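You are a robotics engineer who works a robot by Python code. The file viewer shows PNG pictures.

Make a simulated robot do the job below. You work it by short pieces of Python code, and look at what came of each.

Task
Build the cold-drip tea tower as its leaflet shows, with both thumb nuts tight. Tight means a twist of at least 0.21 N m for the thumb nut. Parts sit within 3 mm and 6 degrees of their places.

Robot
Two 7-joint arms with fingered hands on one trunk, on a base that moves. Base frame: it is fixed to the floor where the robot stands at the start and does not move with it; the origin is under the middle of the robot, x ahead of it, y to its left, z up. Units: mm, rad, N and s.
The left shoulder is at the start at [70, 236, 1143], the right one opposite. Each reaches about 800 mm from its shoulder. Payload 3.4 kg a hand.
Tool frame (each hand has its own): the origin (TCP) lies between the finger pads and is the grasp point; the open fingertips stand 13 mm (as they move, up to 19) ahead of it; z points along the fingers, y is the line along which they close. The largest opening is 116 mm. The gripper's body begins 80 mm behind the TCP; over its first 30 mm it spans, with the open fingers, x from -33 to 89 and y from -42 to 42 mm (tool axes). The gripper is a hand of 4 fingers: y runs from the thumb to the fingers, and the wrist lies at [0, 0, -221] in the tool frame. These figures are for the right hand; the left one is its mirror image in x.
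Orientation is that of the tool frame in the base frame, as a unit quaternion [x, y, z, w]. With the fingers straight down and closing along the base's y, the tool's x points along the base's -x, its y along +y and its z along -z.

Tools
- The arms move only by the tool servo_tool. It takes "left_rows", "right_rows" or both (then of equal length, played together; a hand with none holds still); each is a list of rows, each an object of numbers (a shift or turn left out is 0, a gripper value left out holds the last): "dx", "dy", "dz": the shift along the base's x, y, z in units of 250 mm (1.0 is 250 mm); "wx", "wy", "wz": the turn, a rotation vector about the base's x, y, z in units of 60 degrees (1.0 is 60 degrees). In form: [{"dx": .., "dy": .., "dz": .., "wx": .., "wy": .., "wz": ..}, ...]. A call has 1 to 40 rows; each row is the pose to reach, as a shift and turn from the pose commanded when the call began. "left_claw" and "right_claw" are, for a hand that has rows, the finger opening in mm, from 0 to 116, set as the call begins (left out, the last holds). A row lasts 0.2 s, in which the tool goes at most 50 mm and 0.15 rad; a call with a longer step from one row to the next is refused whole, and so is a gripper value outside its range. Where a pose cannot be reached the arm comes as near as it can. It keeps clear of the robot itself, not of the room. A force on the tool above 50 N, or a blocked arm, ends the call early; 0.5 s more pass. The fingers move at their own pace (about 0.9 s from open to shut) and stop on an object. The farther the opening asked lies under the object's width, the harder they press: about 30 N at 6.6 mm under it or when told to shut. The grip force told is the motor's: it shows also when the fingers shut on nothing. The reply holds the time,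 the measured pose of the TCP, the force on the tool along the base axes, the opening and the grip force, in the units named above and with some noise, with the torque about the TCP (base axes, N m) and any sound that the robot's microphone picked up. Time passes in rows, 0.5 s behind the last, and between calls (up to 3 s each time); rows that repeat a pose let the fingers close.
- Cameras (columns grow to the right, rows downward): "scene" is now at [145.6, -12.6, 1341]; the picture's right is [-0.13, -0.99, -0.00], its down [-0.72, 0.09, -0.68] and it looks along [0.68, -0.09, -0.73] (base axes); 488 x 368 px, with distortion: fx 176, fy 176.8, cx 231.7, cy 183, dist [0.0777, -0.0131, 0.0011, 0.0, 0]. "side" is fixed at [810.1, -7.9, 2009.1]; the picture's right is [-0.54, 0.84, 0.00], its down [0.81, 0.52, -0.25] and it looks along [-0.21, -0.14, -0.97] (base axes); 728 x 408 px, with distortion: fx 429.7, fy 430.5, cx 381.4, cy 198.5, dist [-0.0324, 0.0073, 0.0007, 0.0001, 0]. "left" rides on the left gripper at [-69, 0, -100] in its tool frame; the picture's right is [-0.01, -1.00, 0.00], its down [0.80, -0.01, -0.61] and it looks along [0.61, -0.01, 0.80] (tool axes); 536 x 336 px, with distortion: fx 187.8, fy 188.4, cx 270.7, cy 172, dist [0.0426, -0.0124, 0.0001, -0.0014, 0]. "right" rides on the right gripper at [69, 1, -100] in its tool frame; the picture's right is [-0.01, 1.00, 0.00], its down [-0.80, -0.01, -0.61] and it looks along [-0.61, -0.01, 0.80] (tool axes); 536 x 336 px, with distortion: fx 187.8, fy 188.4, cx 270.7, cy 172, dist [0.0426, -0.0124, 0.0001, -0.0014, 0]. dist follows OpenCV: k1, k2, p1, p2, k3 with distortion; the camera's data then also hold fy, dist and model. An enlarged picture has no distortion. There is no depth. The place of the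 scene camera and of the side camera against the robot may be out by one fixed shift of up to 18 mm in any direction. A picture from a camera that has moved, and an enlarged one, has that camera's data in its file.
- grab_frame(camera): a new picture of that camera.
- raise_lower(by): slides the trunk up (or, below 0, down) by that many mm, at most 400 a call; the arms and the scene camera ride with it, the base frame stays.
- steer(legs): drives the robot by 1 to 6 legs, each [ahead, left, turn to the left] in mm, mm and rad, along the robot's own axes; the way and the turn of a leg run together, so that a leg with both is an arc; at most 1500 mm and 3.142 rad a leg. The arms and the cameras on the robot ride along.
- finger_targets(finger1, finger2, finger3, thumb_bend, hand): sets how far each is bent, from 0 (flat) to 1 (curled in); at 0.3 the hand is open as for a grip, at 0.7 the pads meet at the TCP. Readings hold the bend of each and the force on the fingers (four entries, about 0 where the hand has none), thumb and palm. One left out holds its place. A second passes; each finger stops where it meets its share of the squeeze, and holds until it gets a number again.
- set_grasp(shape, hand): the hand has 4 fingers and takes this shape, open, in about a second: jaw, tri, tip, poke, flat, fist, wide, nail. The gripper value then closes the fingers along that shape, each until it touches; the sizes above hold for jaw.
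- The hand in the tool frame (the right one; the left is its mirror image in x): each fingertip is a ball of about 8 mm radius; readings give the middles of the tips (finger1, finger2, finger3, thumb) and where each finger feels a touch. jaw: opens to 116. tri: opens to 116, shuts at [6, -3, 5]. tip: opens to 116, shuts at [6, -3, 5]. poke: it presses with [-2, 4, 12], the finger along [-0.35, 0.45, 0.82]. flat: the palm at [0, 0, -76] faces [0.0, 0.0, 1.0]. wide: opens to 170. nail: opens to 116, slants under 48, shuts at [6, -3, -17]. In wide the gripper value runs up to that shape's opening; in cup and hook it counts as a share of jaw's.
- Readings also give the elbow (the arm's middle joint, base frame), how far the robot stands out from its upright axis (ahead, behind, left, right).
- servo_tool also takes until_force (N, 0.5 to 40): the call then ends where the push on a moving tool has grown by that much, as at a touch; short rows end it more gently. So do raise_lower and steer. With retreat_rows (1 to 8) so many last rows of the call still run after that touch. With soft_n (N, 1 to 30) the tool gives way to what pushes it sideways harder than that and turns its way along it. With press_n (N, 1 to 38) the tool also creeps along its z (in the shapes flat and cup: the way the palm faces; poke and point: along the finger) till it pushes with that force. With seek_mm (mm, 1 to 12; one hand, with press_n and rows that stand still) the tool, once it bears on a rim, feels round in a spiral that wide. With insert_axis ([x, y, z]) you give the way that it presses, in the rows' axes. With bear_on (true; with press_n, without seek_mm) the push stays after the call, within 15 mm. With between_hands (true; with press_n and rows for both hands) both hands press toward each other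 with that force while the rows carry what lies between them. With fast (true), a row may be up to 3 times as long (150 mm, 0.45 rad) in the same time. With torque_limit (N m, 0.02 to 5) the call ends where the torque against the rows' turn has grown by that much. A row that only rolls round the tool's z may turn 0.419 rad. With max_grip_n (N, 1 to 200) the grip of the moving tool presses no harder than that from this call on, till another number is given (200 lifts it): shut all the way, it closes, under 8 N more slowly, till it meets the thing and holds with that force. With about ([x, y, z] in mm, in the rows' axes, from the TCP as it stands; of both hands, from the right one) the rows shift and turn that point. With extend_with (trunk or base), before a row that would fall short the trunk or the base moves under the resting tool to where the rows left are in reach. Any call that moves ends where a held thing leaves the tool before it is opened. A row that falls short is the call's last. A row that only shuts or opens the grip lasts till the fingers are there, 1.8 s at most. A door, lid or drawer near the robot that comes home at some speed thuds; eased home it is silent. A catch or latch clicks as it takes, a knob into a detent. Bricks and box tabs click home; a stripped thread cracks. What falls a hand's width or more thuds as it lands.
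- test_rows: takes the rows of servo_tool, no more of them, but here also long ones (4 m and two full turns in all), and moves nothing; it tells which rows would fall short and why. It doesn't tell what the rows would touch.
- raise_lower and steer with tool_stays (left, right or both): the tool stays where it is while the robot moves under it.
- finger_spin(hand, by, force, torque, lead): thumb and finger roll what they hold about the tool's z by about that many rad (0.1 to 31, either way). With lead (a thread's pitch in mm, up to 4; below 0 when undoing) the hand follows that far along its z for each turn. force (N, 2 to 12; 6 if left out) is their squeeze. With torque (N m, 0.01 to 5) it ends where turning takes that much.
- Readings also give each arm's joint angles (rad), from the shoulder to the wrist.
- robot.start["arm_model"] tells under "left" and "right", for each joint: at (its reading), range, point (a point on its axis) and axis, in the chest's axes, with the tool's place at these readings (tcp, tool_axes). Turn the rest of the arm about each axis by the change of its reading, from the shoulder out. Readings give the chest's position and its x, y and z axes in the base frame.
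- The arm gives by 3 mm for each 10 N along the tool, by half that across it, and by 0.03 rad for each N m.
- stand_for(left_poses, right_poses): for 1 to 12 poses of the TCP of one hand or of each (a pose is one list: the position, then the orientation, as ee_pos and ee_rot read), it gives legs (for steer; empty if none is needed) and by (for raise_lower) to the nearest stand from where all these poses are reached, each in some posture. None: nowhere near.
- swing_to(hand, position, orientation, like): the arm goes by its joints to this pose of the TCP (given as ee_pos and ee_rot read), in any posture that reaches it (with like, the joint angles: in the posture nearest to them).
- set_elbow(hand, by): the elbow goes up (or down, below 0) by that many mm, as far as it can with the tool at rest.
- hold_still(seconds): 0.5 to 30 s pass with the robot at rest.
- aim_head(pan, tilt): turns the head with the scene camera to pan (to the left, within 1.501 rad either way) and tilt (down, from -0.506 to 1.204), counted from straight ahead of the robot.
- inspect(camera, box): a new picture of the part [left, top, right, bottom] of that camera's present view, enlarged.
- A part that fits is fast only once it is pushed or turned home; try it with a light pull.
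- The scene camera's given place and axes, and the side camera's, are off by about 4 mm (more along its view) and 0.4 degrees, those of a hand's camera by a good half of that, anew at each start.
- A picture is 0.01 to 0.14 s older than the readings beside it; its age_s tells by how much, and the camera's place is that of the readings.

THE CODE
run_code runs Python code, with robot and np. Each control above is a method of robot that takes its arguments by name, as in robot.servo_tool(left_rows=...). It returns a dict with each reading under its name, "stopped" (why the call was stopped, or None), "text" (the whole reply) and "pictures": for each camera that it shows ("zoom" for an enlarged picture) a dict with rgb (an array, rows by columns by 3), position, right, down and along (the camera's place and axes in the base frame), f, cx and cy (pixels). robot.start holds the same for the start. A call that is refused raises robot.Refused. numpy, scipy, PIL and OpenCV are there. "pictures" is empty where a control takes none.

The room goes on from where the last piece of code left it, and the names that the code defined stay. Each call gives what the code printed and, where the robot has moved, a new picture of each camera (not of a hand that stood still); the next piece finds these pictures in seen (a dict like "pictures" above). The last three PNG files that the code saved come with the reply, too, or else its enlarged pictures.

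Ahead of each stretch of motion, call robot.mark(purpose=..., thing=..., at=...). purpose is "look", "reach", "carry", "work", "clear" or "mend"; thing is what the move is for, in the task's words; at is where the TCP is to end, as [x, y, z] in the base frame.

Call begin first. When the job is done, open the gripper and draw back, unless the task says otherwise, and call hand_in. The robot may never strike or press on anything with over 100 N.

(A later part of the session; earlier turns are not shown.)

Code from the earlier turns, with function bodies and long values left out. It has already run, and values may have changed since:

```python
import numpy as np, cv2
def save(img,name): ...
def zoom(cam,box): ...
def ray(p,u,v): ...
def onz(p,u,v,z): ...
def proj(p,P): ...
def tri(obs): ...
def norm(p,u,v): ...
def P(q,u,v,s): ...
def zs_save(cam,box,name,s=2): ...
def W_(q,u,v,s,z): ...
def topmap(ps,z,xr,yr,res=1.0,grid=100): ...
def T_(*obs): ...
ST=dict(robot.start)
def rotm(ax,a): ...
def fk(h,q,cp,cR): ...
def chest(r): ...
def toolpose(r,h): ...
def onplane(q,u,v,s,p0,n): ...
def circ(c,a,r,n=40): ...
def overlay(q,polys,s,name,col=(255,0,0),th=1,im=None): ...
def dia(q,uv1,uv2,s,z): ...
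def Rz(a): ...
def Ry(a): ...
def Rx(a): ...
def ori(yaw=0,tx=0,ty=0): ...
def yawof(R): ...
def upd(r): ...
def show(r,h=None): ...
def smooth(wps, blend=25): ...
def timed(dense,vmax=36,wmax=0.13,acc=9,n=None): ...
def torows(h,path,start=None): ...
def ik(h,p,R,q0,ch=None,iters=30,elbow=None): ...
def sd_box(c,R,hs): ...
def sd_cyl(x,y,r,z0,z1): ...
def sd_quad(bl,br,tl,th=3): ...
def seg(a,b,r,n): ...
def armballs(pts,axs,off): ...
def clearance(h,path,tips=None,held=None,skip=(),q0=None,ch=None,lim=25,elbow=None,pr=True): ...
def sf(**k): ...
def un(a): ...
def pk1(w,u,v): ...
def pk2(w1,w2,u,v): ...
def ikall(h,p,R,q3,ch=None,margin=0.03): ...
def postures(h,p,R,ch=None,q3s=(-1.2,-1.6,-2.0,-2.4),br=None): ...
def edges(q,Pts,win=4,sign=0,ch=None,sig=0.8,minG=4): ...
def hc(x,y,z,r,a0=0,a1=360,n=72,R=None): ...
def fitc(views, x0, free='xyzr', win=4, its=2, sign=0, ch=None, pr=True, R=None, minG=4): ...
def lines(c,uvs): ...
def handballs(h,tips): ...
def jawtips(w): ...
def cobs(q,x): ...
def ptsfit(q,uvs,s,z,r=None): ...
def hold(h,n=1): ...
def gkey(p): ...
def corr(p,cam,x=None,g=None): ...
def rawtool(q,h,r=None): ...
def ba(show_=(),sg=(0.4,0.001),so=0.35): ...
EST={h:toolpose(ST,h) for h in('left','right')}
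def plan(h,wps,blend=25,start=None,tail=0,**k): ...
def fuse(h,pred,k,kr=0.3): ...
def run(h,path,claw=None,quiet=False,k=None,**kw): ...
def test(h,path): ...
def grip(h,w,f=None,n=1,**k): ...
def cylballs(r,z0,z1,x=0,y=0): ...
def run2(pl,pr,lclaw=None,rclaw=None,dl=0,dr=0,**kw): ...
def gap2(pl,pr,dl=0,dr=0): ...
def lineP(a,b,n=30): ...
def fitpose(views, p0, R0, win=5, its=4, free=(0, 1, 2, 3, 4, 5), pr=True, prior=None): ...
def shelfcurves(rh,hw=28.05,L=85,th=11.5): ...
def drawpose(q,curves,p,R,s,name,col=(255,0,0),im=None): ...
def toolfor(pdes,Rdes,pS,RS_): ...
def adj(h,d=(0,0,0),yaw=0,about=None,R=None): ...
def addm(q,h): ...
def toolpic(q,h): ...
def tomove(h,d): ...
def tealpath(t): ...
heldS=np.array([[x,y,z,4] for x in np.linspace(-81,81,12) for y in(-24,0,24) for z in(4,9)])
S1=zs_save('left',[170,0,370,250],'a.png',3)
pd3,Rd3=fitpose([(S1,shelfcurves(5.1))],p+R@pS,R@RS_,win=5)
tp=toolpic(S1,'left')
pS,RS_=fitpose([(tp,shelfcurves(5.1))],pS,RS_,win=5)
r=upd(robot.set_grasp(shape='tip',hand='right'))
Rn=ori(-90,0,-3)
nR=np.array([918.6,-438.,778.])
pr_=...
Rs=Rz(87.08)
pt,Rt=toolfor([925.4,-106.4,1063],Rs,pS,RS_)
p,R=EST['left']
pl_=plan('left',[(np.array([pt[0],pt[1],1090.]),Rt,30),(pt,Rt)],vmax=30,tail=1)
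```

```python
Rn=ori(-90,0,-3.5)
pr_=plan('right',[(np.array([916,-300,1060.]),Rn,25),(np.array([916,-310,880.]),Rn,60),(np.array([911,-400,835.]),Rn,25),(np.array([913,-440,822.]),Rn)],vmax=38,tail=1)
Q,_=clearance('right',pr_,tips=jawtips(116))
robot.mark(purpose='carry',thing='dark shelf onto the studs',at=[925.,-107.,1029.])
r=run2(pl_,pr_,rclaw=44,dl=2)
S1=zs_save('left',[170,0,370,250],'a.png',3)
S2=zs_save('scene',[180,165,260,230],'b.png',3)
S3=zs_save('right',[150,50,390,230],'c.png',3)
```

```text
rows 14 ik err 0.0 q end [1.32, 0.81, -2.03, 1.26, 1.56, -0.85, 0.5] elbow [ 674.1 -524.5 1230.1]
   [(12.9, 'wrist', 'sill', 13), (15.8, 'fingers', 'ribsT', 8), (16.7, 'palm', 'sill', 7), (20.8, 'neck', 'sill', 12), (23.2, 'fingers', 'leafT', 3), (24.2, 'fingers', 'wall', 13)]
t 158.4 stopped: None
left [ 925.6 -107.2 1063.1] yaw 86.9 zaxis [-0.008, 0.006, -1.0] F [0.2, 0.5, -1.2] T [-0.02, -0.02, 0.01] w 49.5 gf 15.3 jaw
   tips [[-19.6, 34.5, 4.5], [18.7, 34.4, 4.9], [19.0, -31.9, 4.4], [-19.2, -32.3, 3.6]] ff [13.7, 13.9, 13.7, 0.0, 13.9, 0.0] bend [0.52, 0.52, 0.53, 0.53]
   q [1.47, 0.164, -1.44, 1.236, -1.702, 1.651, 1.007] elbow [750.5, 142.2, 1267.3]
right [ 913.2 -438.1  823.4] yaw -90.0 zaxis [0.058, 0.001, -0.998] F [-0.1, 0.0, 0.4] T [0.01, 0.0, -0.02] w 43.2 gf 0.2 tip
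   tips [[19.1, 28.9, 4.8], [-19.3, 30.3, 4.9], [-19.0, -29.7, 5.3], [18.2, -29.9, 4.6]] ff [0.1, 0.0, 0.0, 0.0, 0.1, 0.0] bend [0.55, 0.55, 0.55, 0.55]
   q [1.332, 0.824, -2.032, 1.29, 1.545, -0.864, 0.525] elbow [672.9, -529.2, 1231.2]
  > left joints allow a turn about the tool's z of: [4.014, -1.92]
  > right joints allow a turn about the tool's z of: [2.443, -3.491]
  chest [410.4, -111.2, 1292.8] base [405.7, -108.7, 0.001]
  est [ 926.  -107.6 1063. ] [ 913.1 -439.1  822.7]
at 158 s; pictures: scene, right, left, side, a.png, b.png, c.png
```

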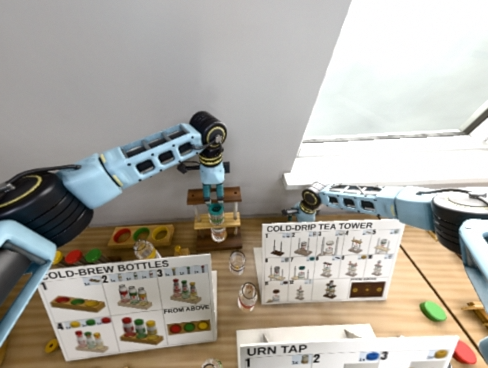

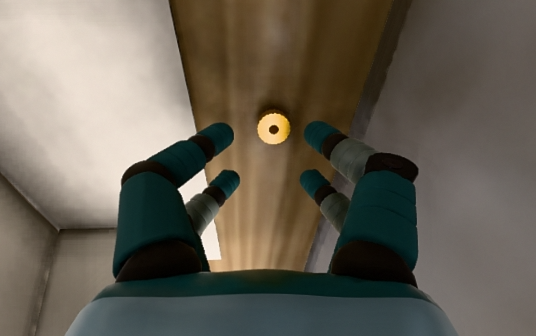

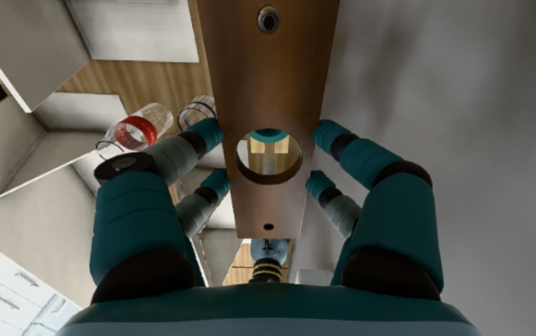

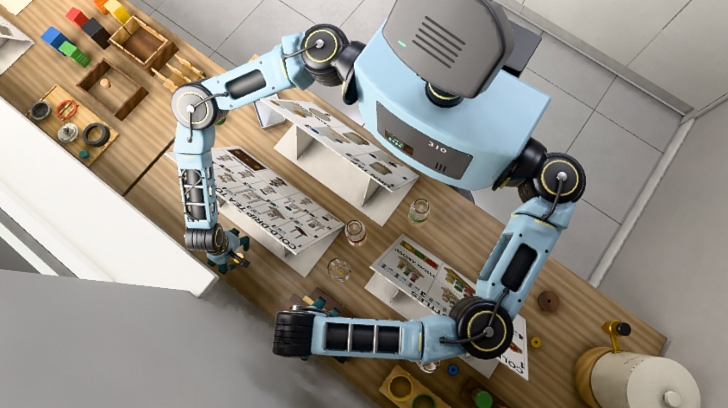

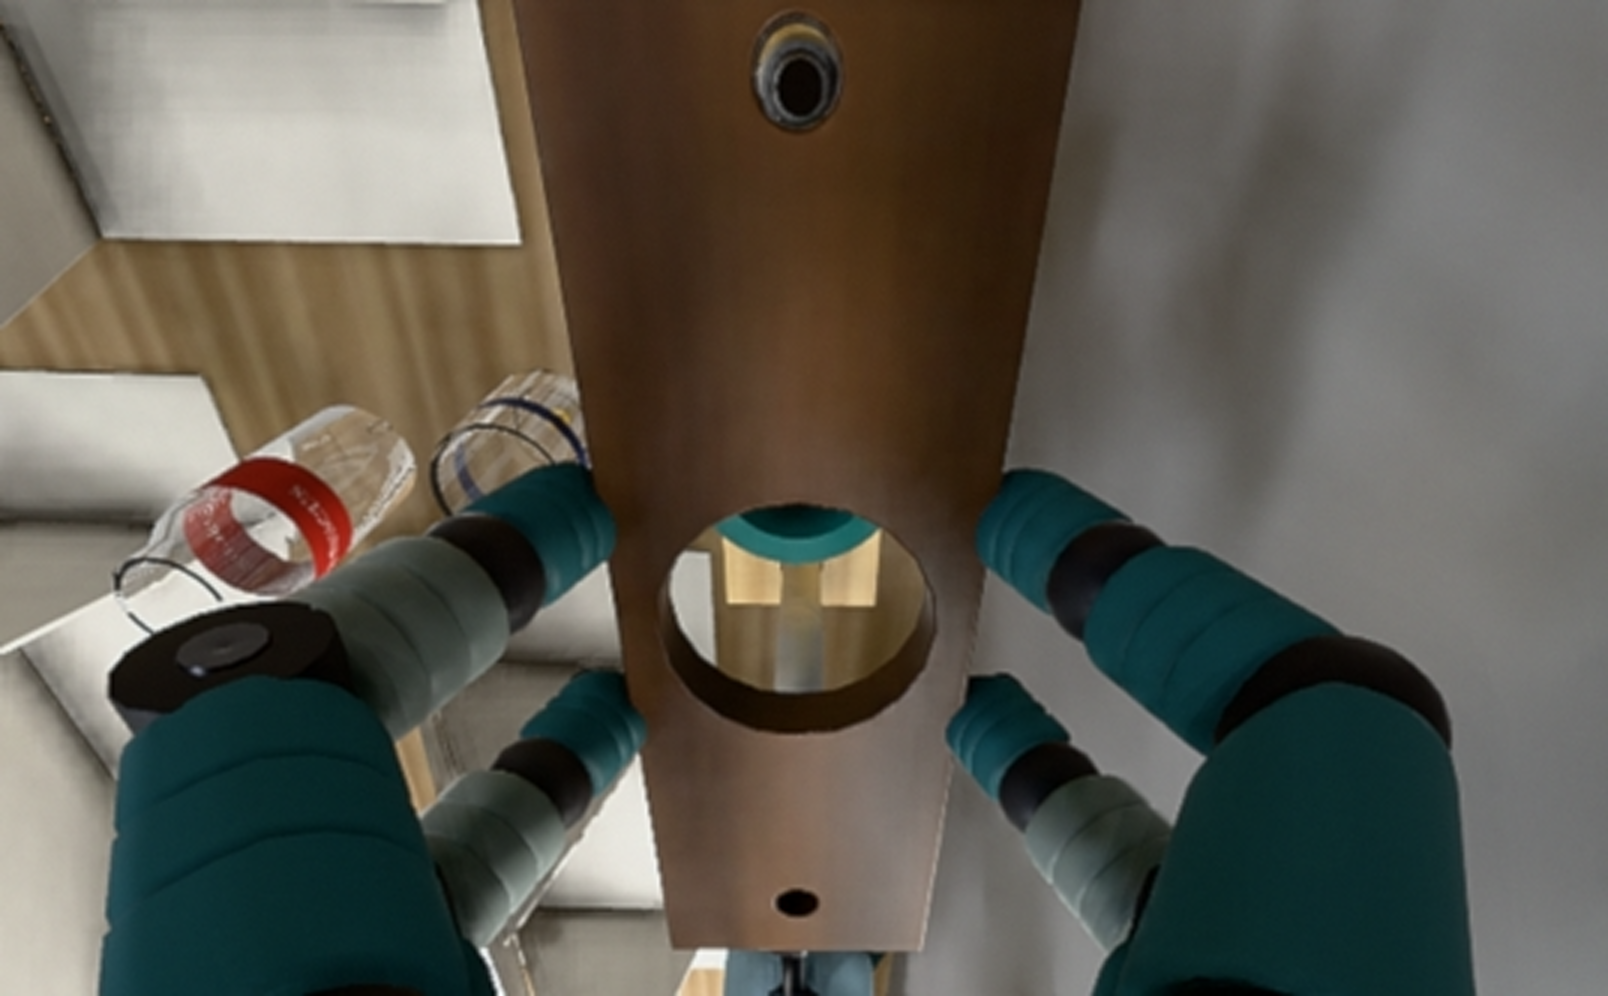

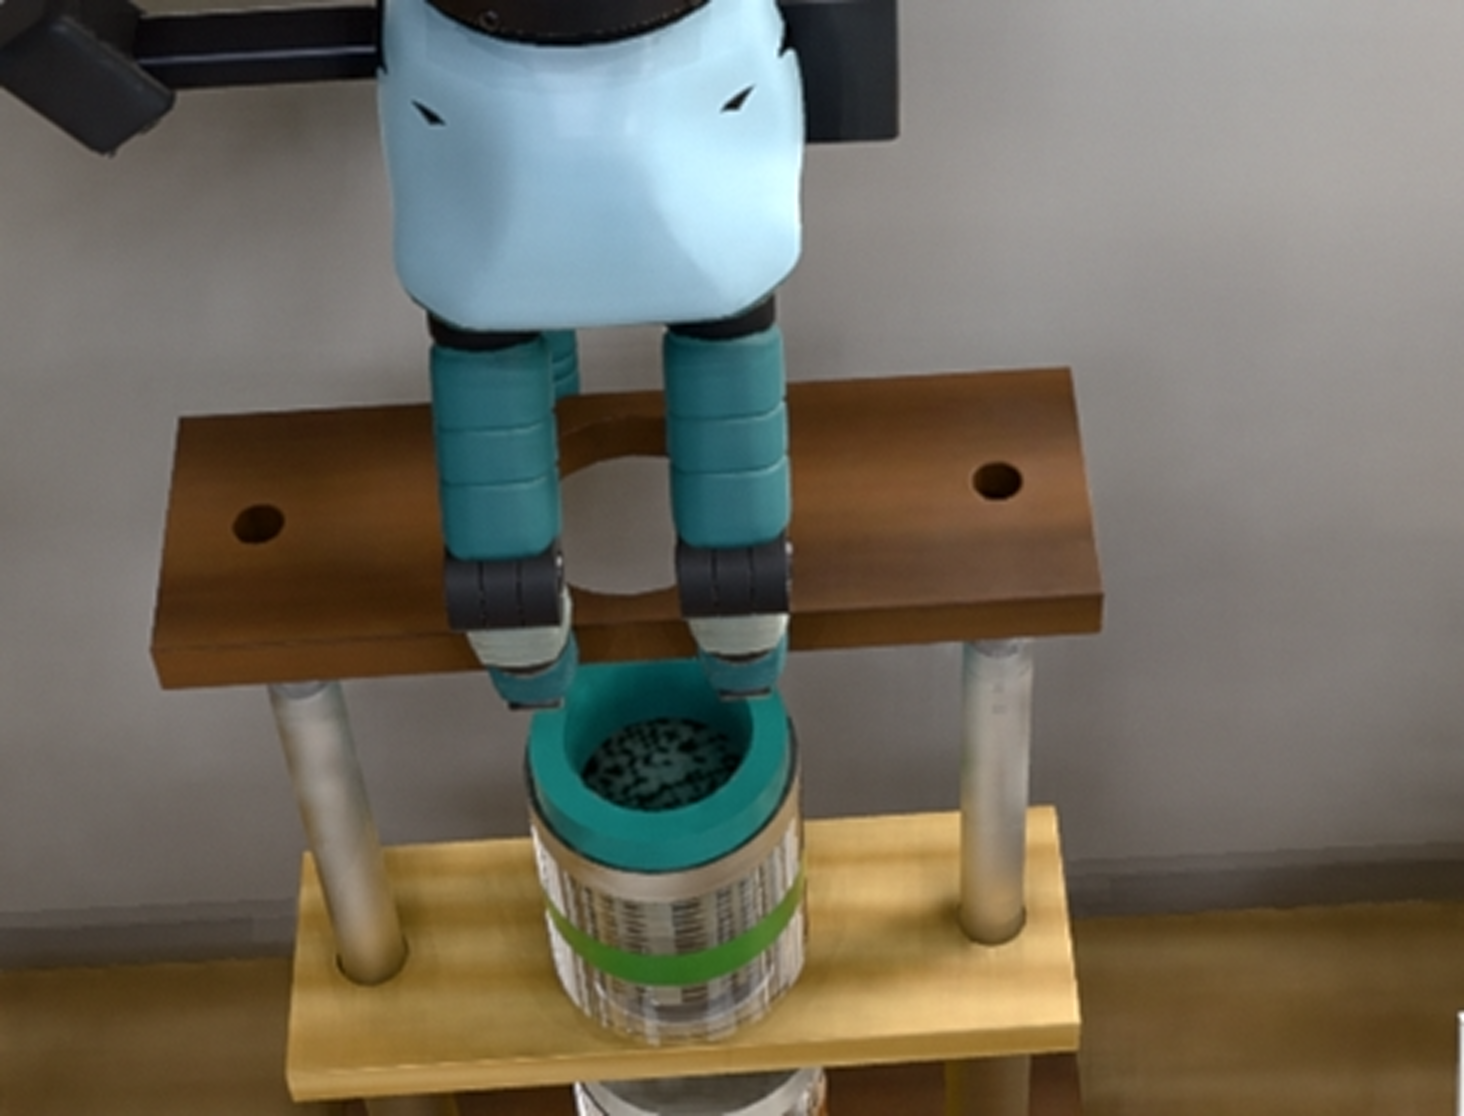

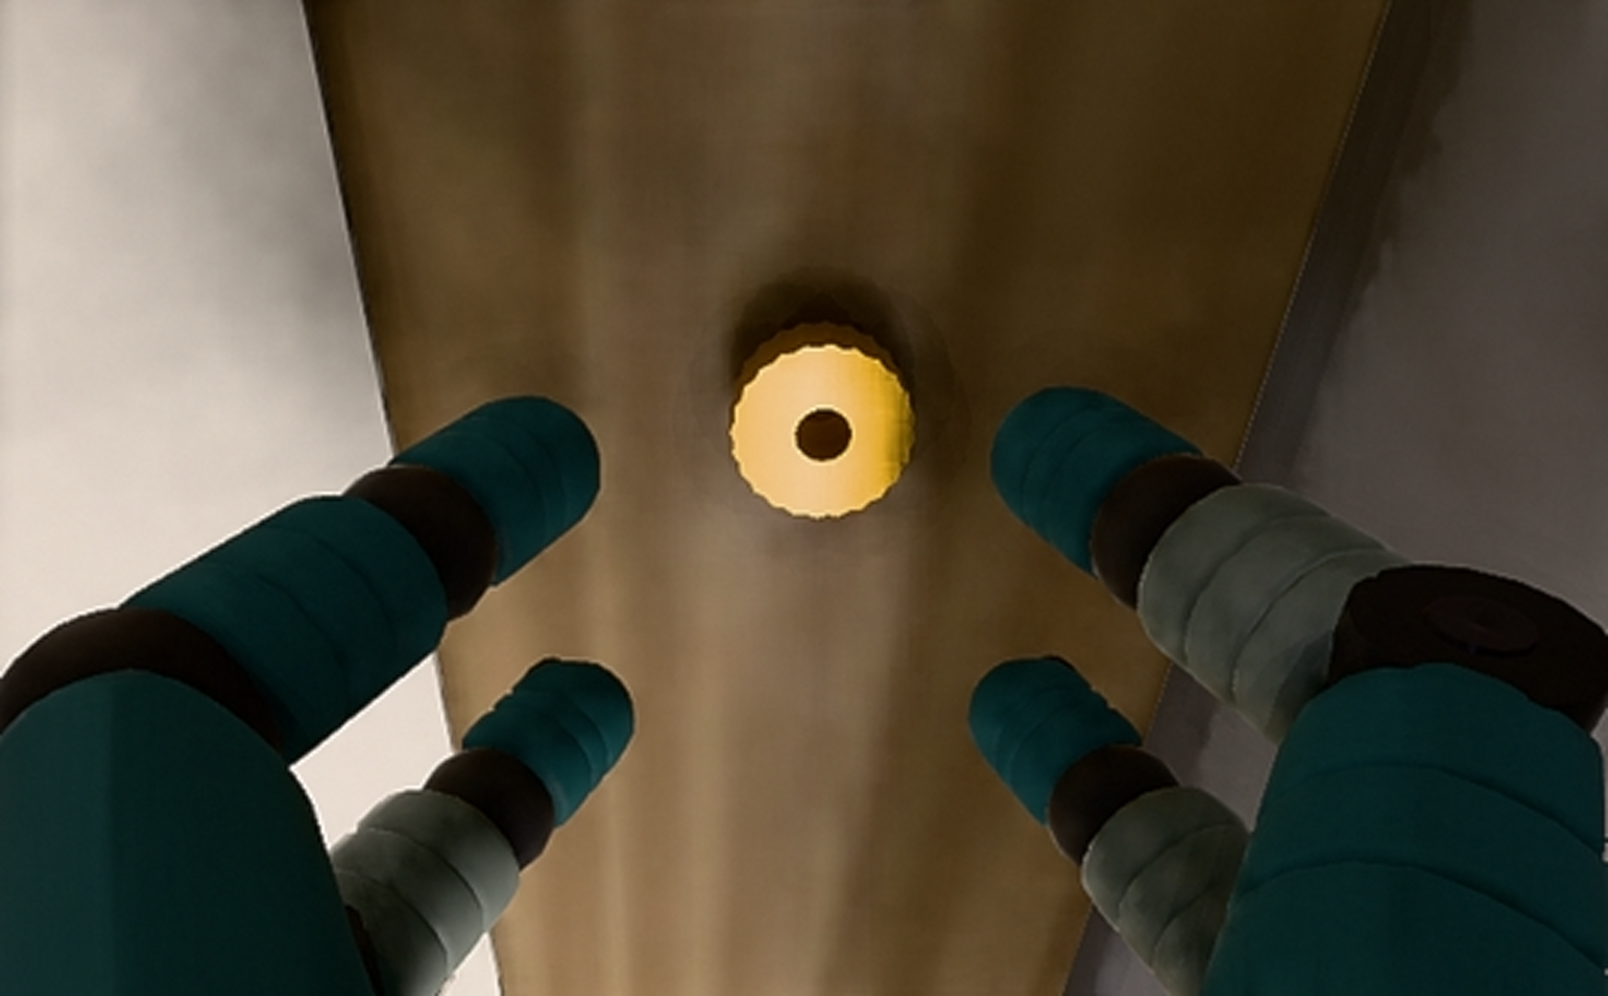

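```python
Z1=zs_save('left',[245,0,291,42],'a.png',3)
Z2=zs_save('left',[235,120,303,245],'b.png',3)
Z3=zs_save('side',[285,285,365,360],'c.png',2)
p,R=toolpose(ST,'left')
pd3,Rd3=fitpose([(S1,shelfcurves(5.1))],p+R@pS,R@RS_,win=5)
print('hand: holes',pd3+Rd3[:,0]*68.15,pd3-Rd3[:,0]*68.15, Rd3[:,2])
pd4,Rd4=fitpose([(S2,shelfcurves(5.1))],pd3,Rd3,win=5,free=(0,1,5))
print('scene: holes',pd4+Rd4[:,0]*68.15,pd4-Rd4[:,0]*68.15)
```

```text
pose [927.26, -105.5, 1064.16] rot deg [-0.27, 0.27, -0.03] med px 0.15 n 265
hand: holes [ 930.7  -37.4 1064.1] [ 923.8 -173.6 1064.3] [0. 0. 1.]
pose [924.18, -106.78, 1064.16] rot deg [0.0, 0.0, 0.17] med px 0.31 n 234
scene: holes [ 927.4  -38.7 1064.1] [ 921.  -174.9 1064.3]
at 158 s; pictures: a.png, b.png, c.png
```

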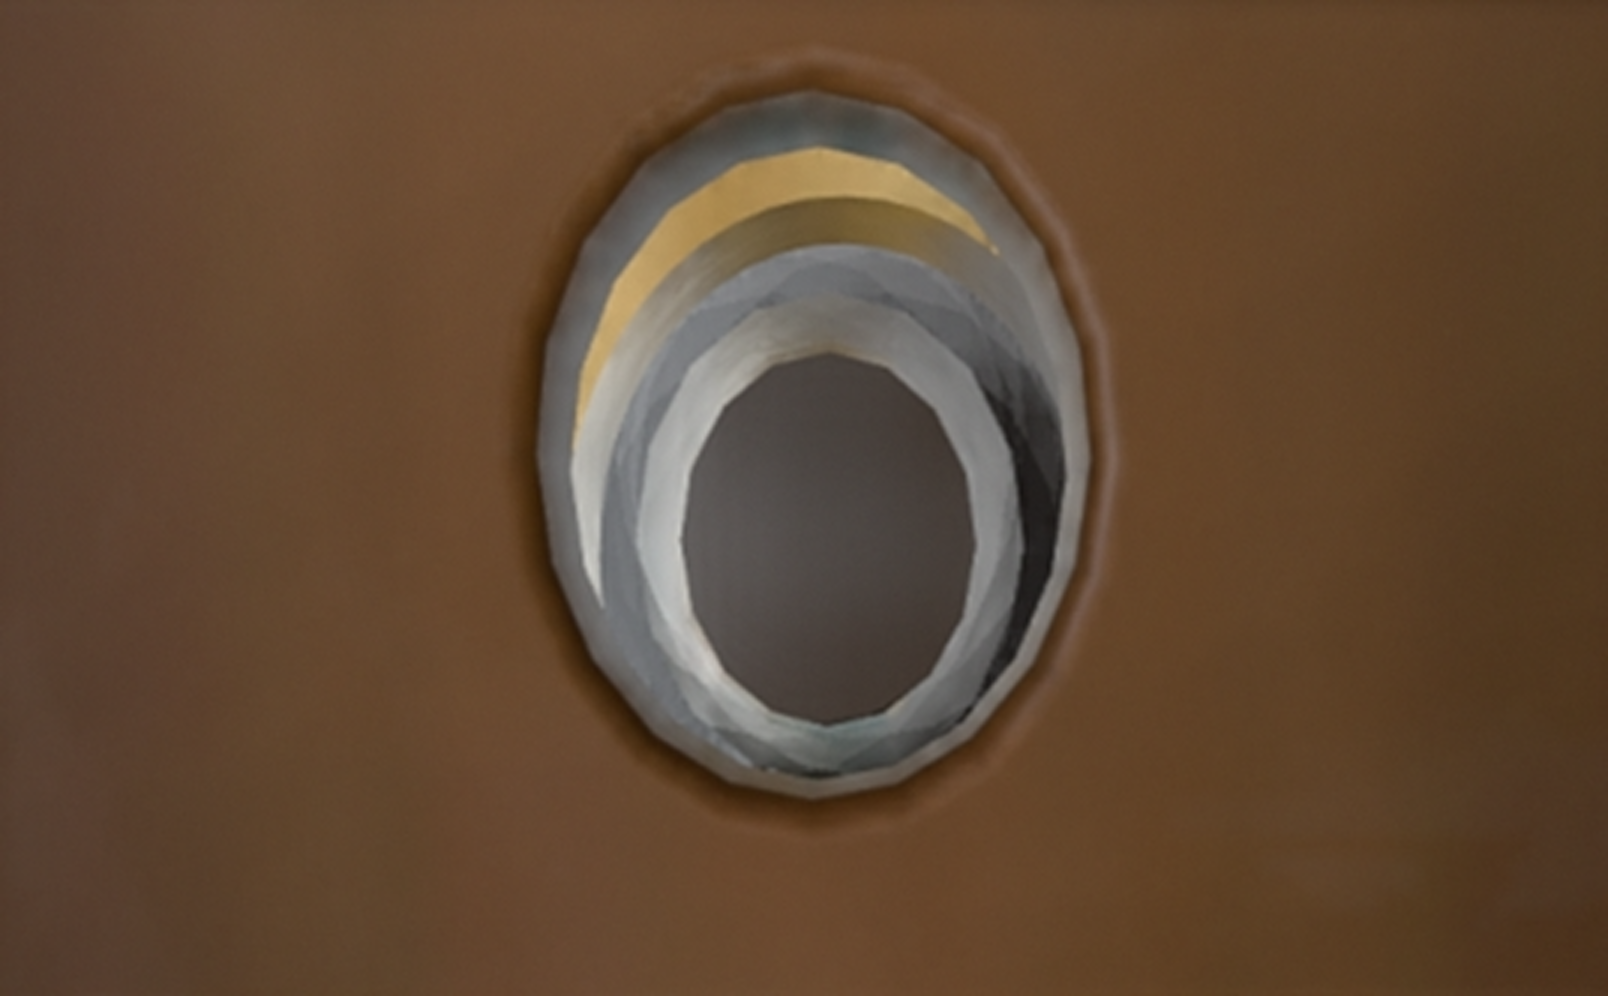

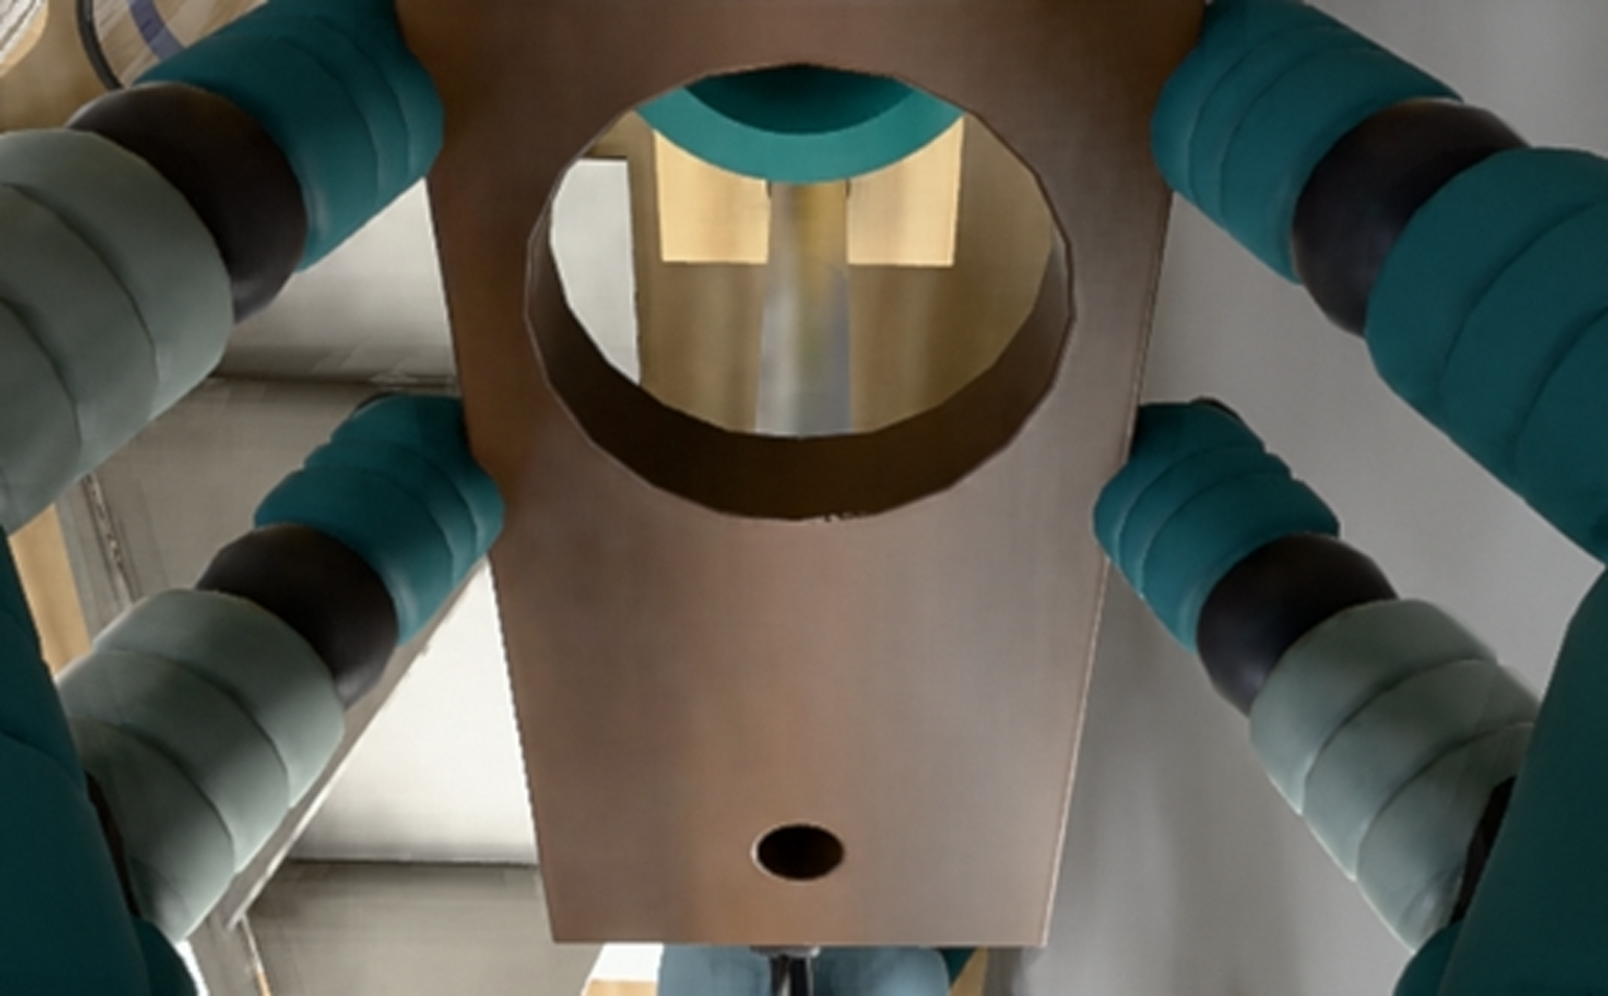

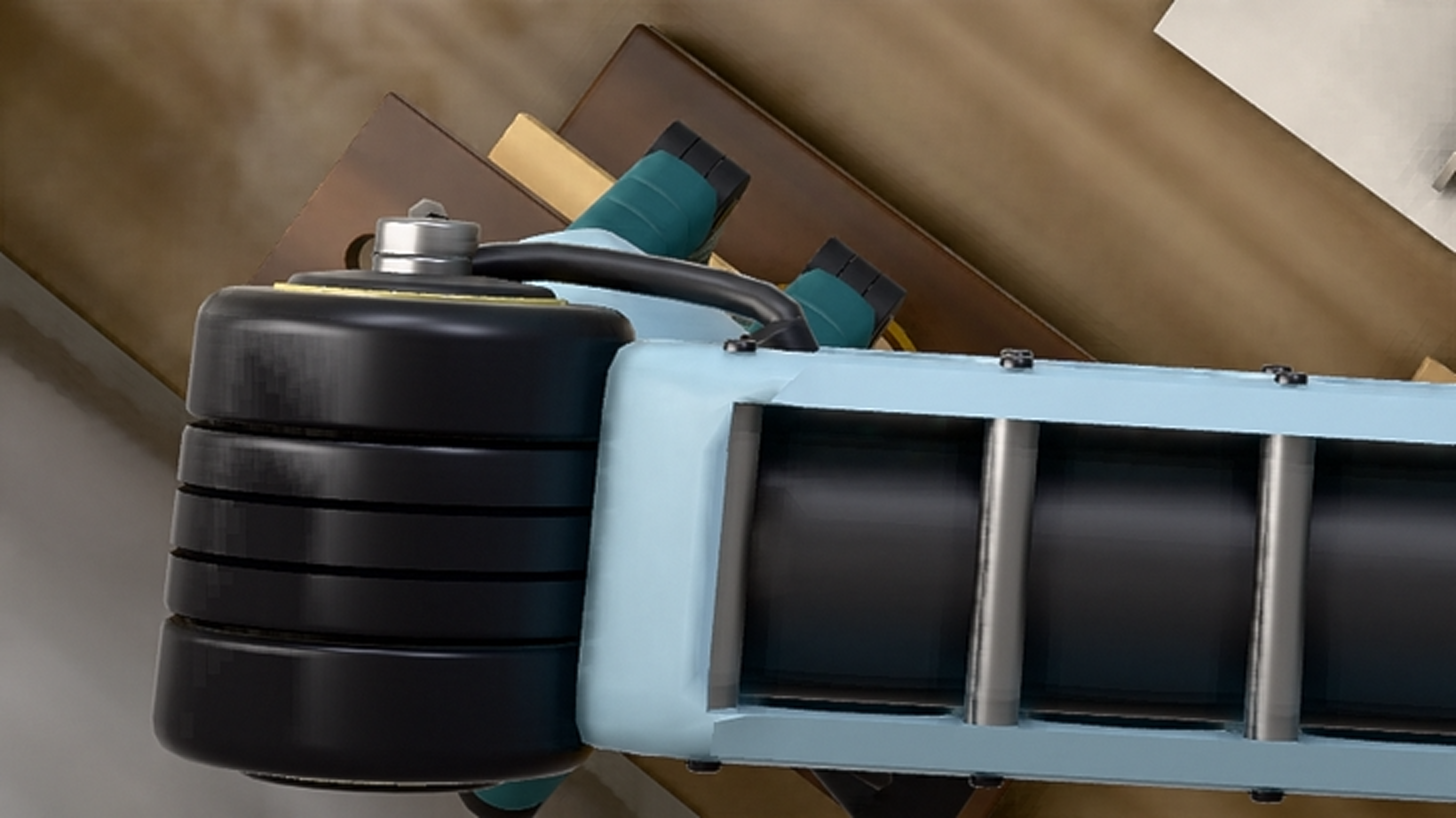

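```python
a=ptsfit(Z1,[(826,352),(828,724),(682,545),(976,540),(722,412),(935,412)],3,1043)
b=ptsfit(Z1,[(818,148),(815,778),(571,470),(1066,470),(665,210),(618,290)],3,1052.6)
c=ptsfit(Z1,[(818,90),(815,799),(537,458),(1089,462),(650,158),(980,160),(592,660),(1040,660)],3,1064.1)
print('near stud - hole',a[:2]-b[:2],a[:2]-c[:2])
def onplane(q,u,v,s,y):
    p,u,v=P(q,u,v,s);o,d=ray(corr(p,p['cam']),u,v);return o+d*(y-o[1])/d[1]
fh=W_(Z2,799,852,3,1064.3);print('far hole',fh)
for u,v in[(803.5,430),(808.5,200)]: print(onplane(Z2,u,v,3,a[1]-135.6))
```

```text
ptsfit [930.71, -38.07, 3.01] 0.01
ptsfit [930.73, -37.17, 4.63] 0.09
ptsfit [930.84, -37.24, 4.67] 0.05
near stud - hole [-0.  -0.9] [-0.1 -0.8]
far hole [ 923.8 -173.5 1064.3]
[ 922.9 -173.7  990.2]
[ 922.6 -173.7  921.4]
at 158 s; pictures: none, as the robot has not moved
```

```python
p,R=EST['left']
p1,R1=adj('left',(0,-0.8,-3),-0.25,about=p+np.array([3.5,68,0]))
p2=p1.copy();p2[2]=1024.5
pa=plan('left',[(p1,R1,1),(p2,R1)],vmax=8,acc=5);print(len(pa))
r=run('left',pa,until_force=4)
S1=zs_save('left',[170,0,370,250],'a.png',3)
S2=zs_save('scene',[180,170,260,235],'b.png',3)
```

```text
6
t 160.3 stopped: stopped in row 5 (left hand): the force on the tool changed by as much as was asked; the commanded pose now lies on the row's line, as far along as the tool got
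left [ 926.6 -107.8 1039.4] yaw 86.9 zaxis [-0.011, 0.006, -1.0] F [-1.4, -0.1, -0.9] T [0.03, -0.04, 0.03] w 49.3 gf 15.1 jaw
   tips [[-19.6, 34.5, 4.5], [18.7, 34.4, 4.9], [19.0, -31.9, 4.4], [-17.9, -32.4, 4.0]] ff [13.9, 14.5, 13.1, 0.0, 13.8, 0.0] bend [0.52, 0.52, 0.53, 0.53]
   q [1.435, 0.157, -1.464, 1.22, -1.724, 1.611, 0.998] elbow [747.9, 142.4, 1259.3]
  > left joints allow a turn about the tool's z of: [3.84, -2.094]
  > stopped in row 5 (left hand): the force on the tool changed by as much as was asked; the commanded pose now lies on the row's line, as far along as the tool got
  chest [410.1, -111.2, 1292.7] base [405.6, -108.7, 0.001]
  est [ 926.6 -107.8 1039.4]
at 160 s; pictures: scene, left, side, a.png, b.png
```

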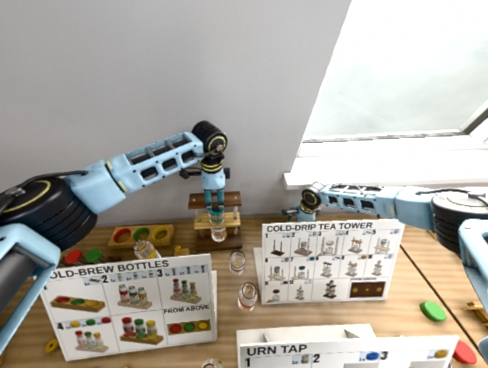

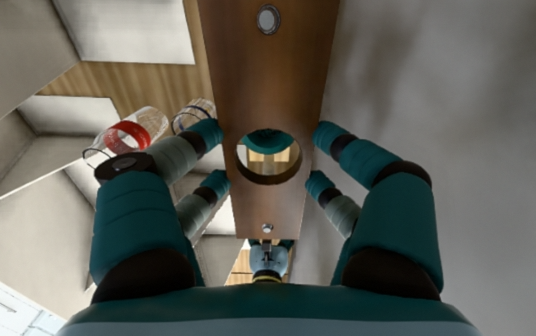

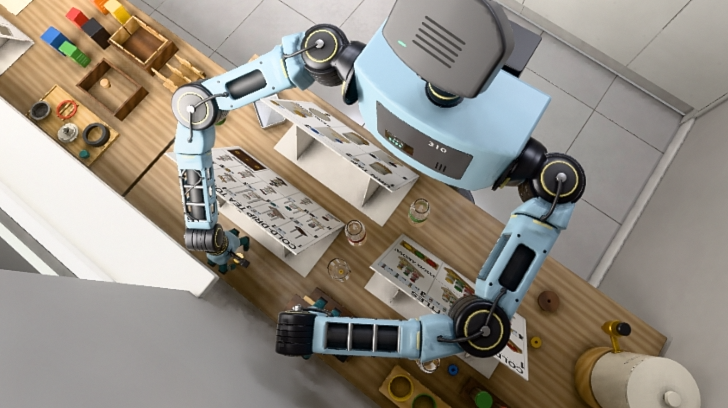

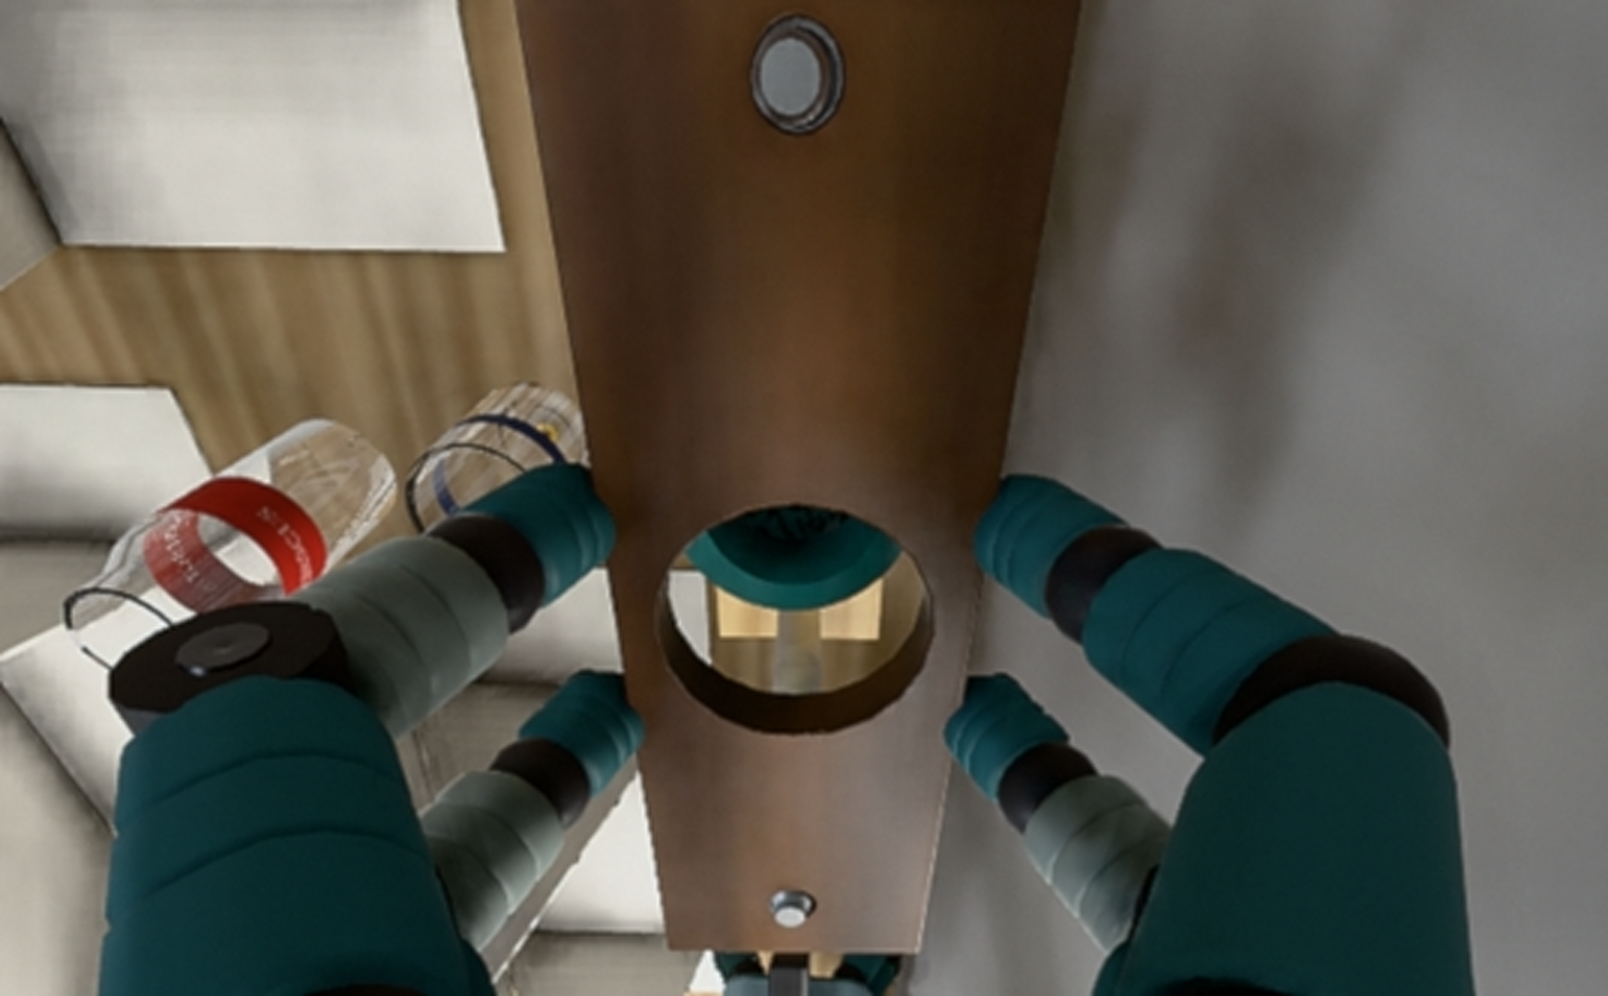

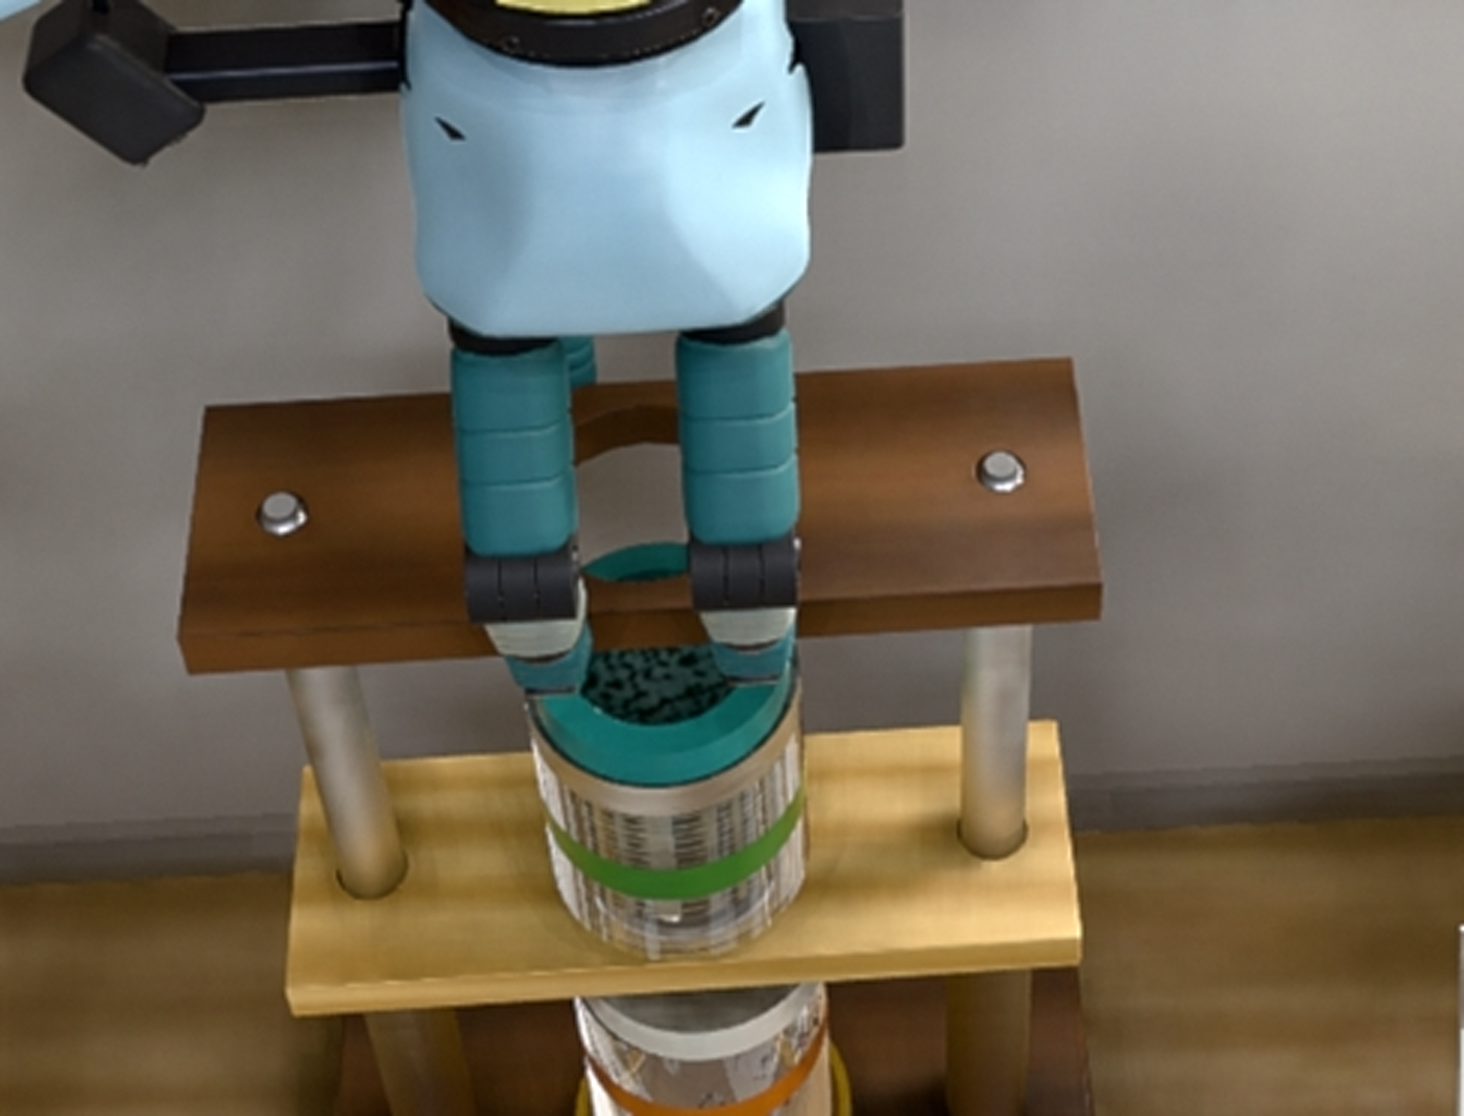

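```python
p,R=EST['left']
pa=[(p+[-0.9,0,-1.5],R)]+[(p+[-0.9,0,-d],R) for d in (5,9,12,15)]
r=run('left',pa,until_force=5)
S1=zs_save('left',[170,0,370,250],'a.png',3)
S2=zs_save('scene',[180,170,260,235],'b.png',3)
```

```text
t 162.1 stopped: stopped in row 5 (left hand): the force on the tool changed by as much as was asked; the commanded pose now lies on the row's line, as far along as the tool got
left [ 925.5 -107.9 1029.2] yaw 86.9 zaxis [-0.008, 0.006, -1.0] F [-0.5, -0.5, -0.5] T [0.06, 0.02, 0.02] w 49.5 gf 14.5 jaw
   tips [[-19.6, 34.5, 4.5], [18.7, 34.4, 4.9], [19.7, -31.7, 4.2], [-17.9, -32.4, 4.0]] ff [14.8, 14.6, 13.8, 0.1, 14.7, 0.0] bend [0.52, 0.52, 0.53, 0.53]
   q [1.417, 0.155, -1.477, 1.215, -1.735, 1.59, 0.998] elbow [749.6, 142.0, 1251.0]
  > left joints allow a turn about the tool's z of: [3.84, -2.094]
  > stopped in row 5 (left hand): the force on the tool changed by as much as was asked; the commanded pose now lies on the row's line, as far along as the tool got
  chest [410.1, -111.1, 1292.7] base [405.7, -108.7, 0.001]
  est [ 925.5 -107.9 1029.2]
at 162 s; pictures: scene, left, side, a.png, b.png
```

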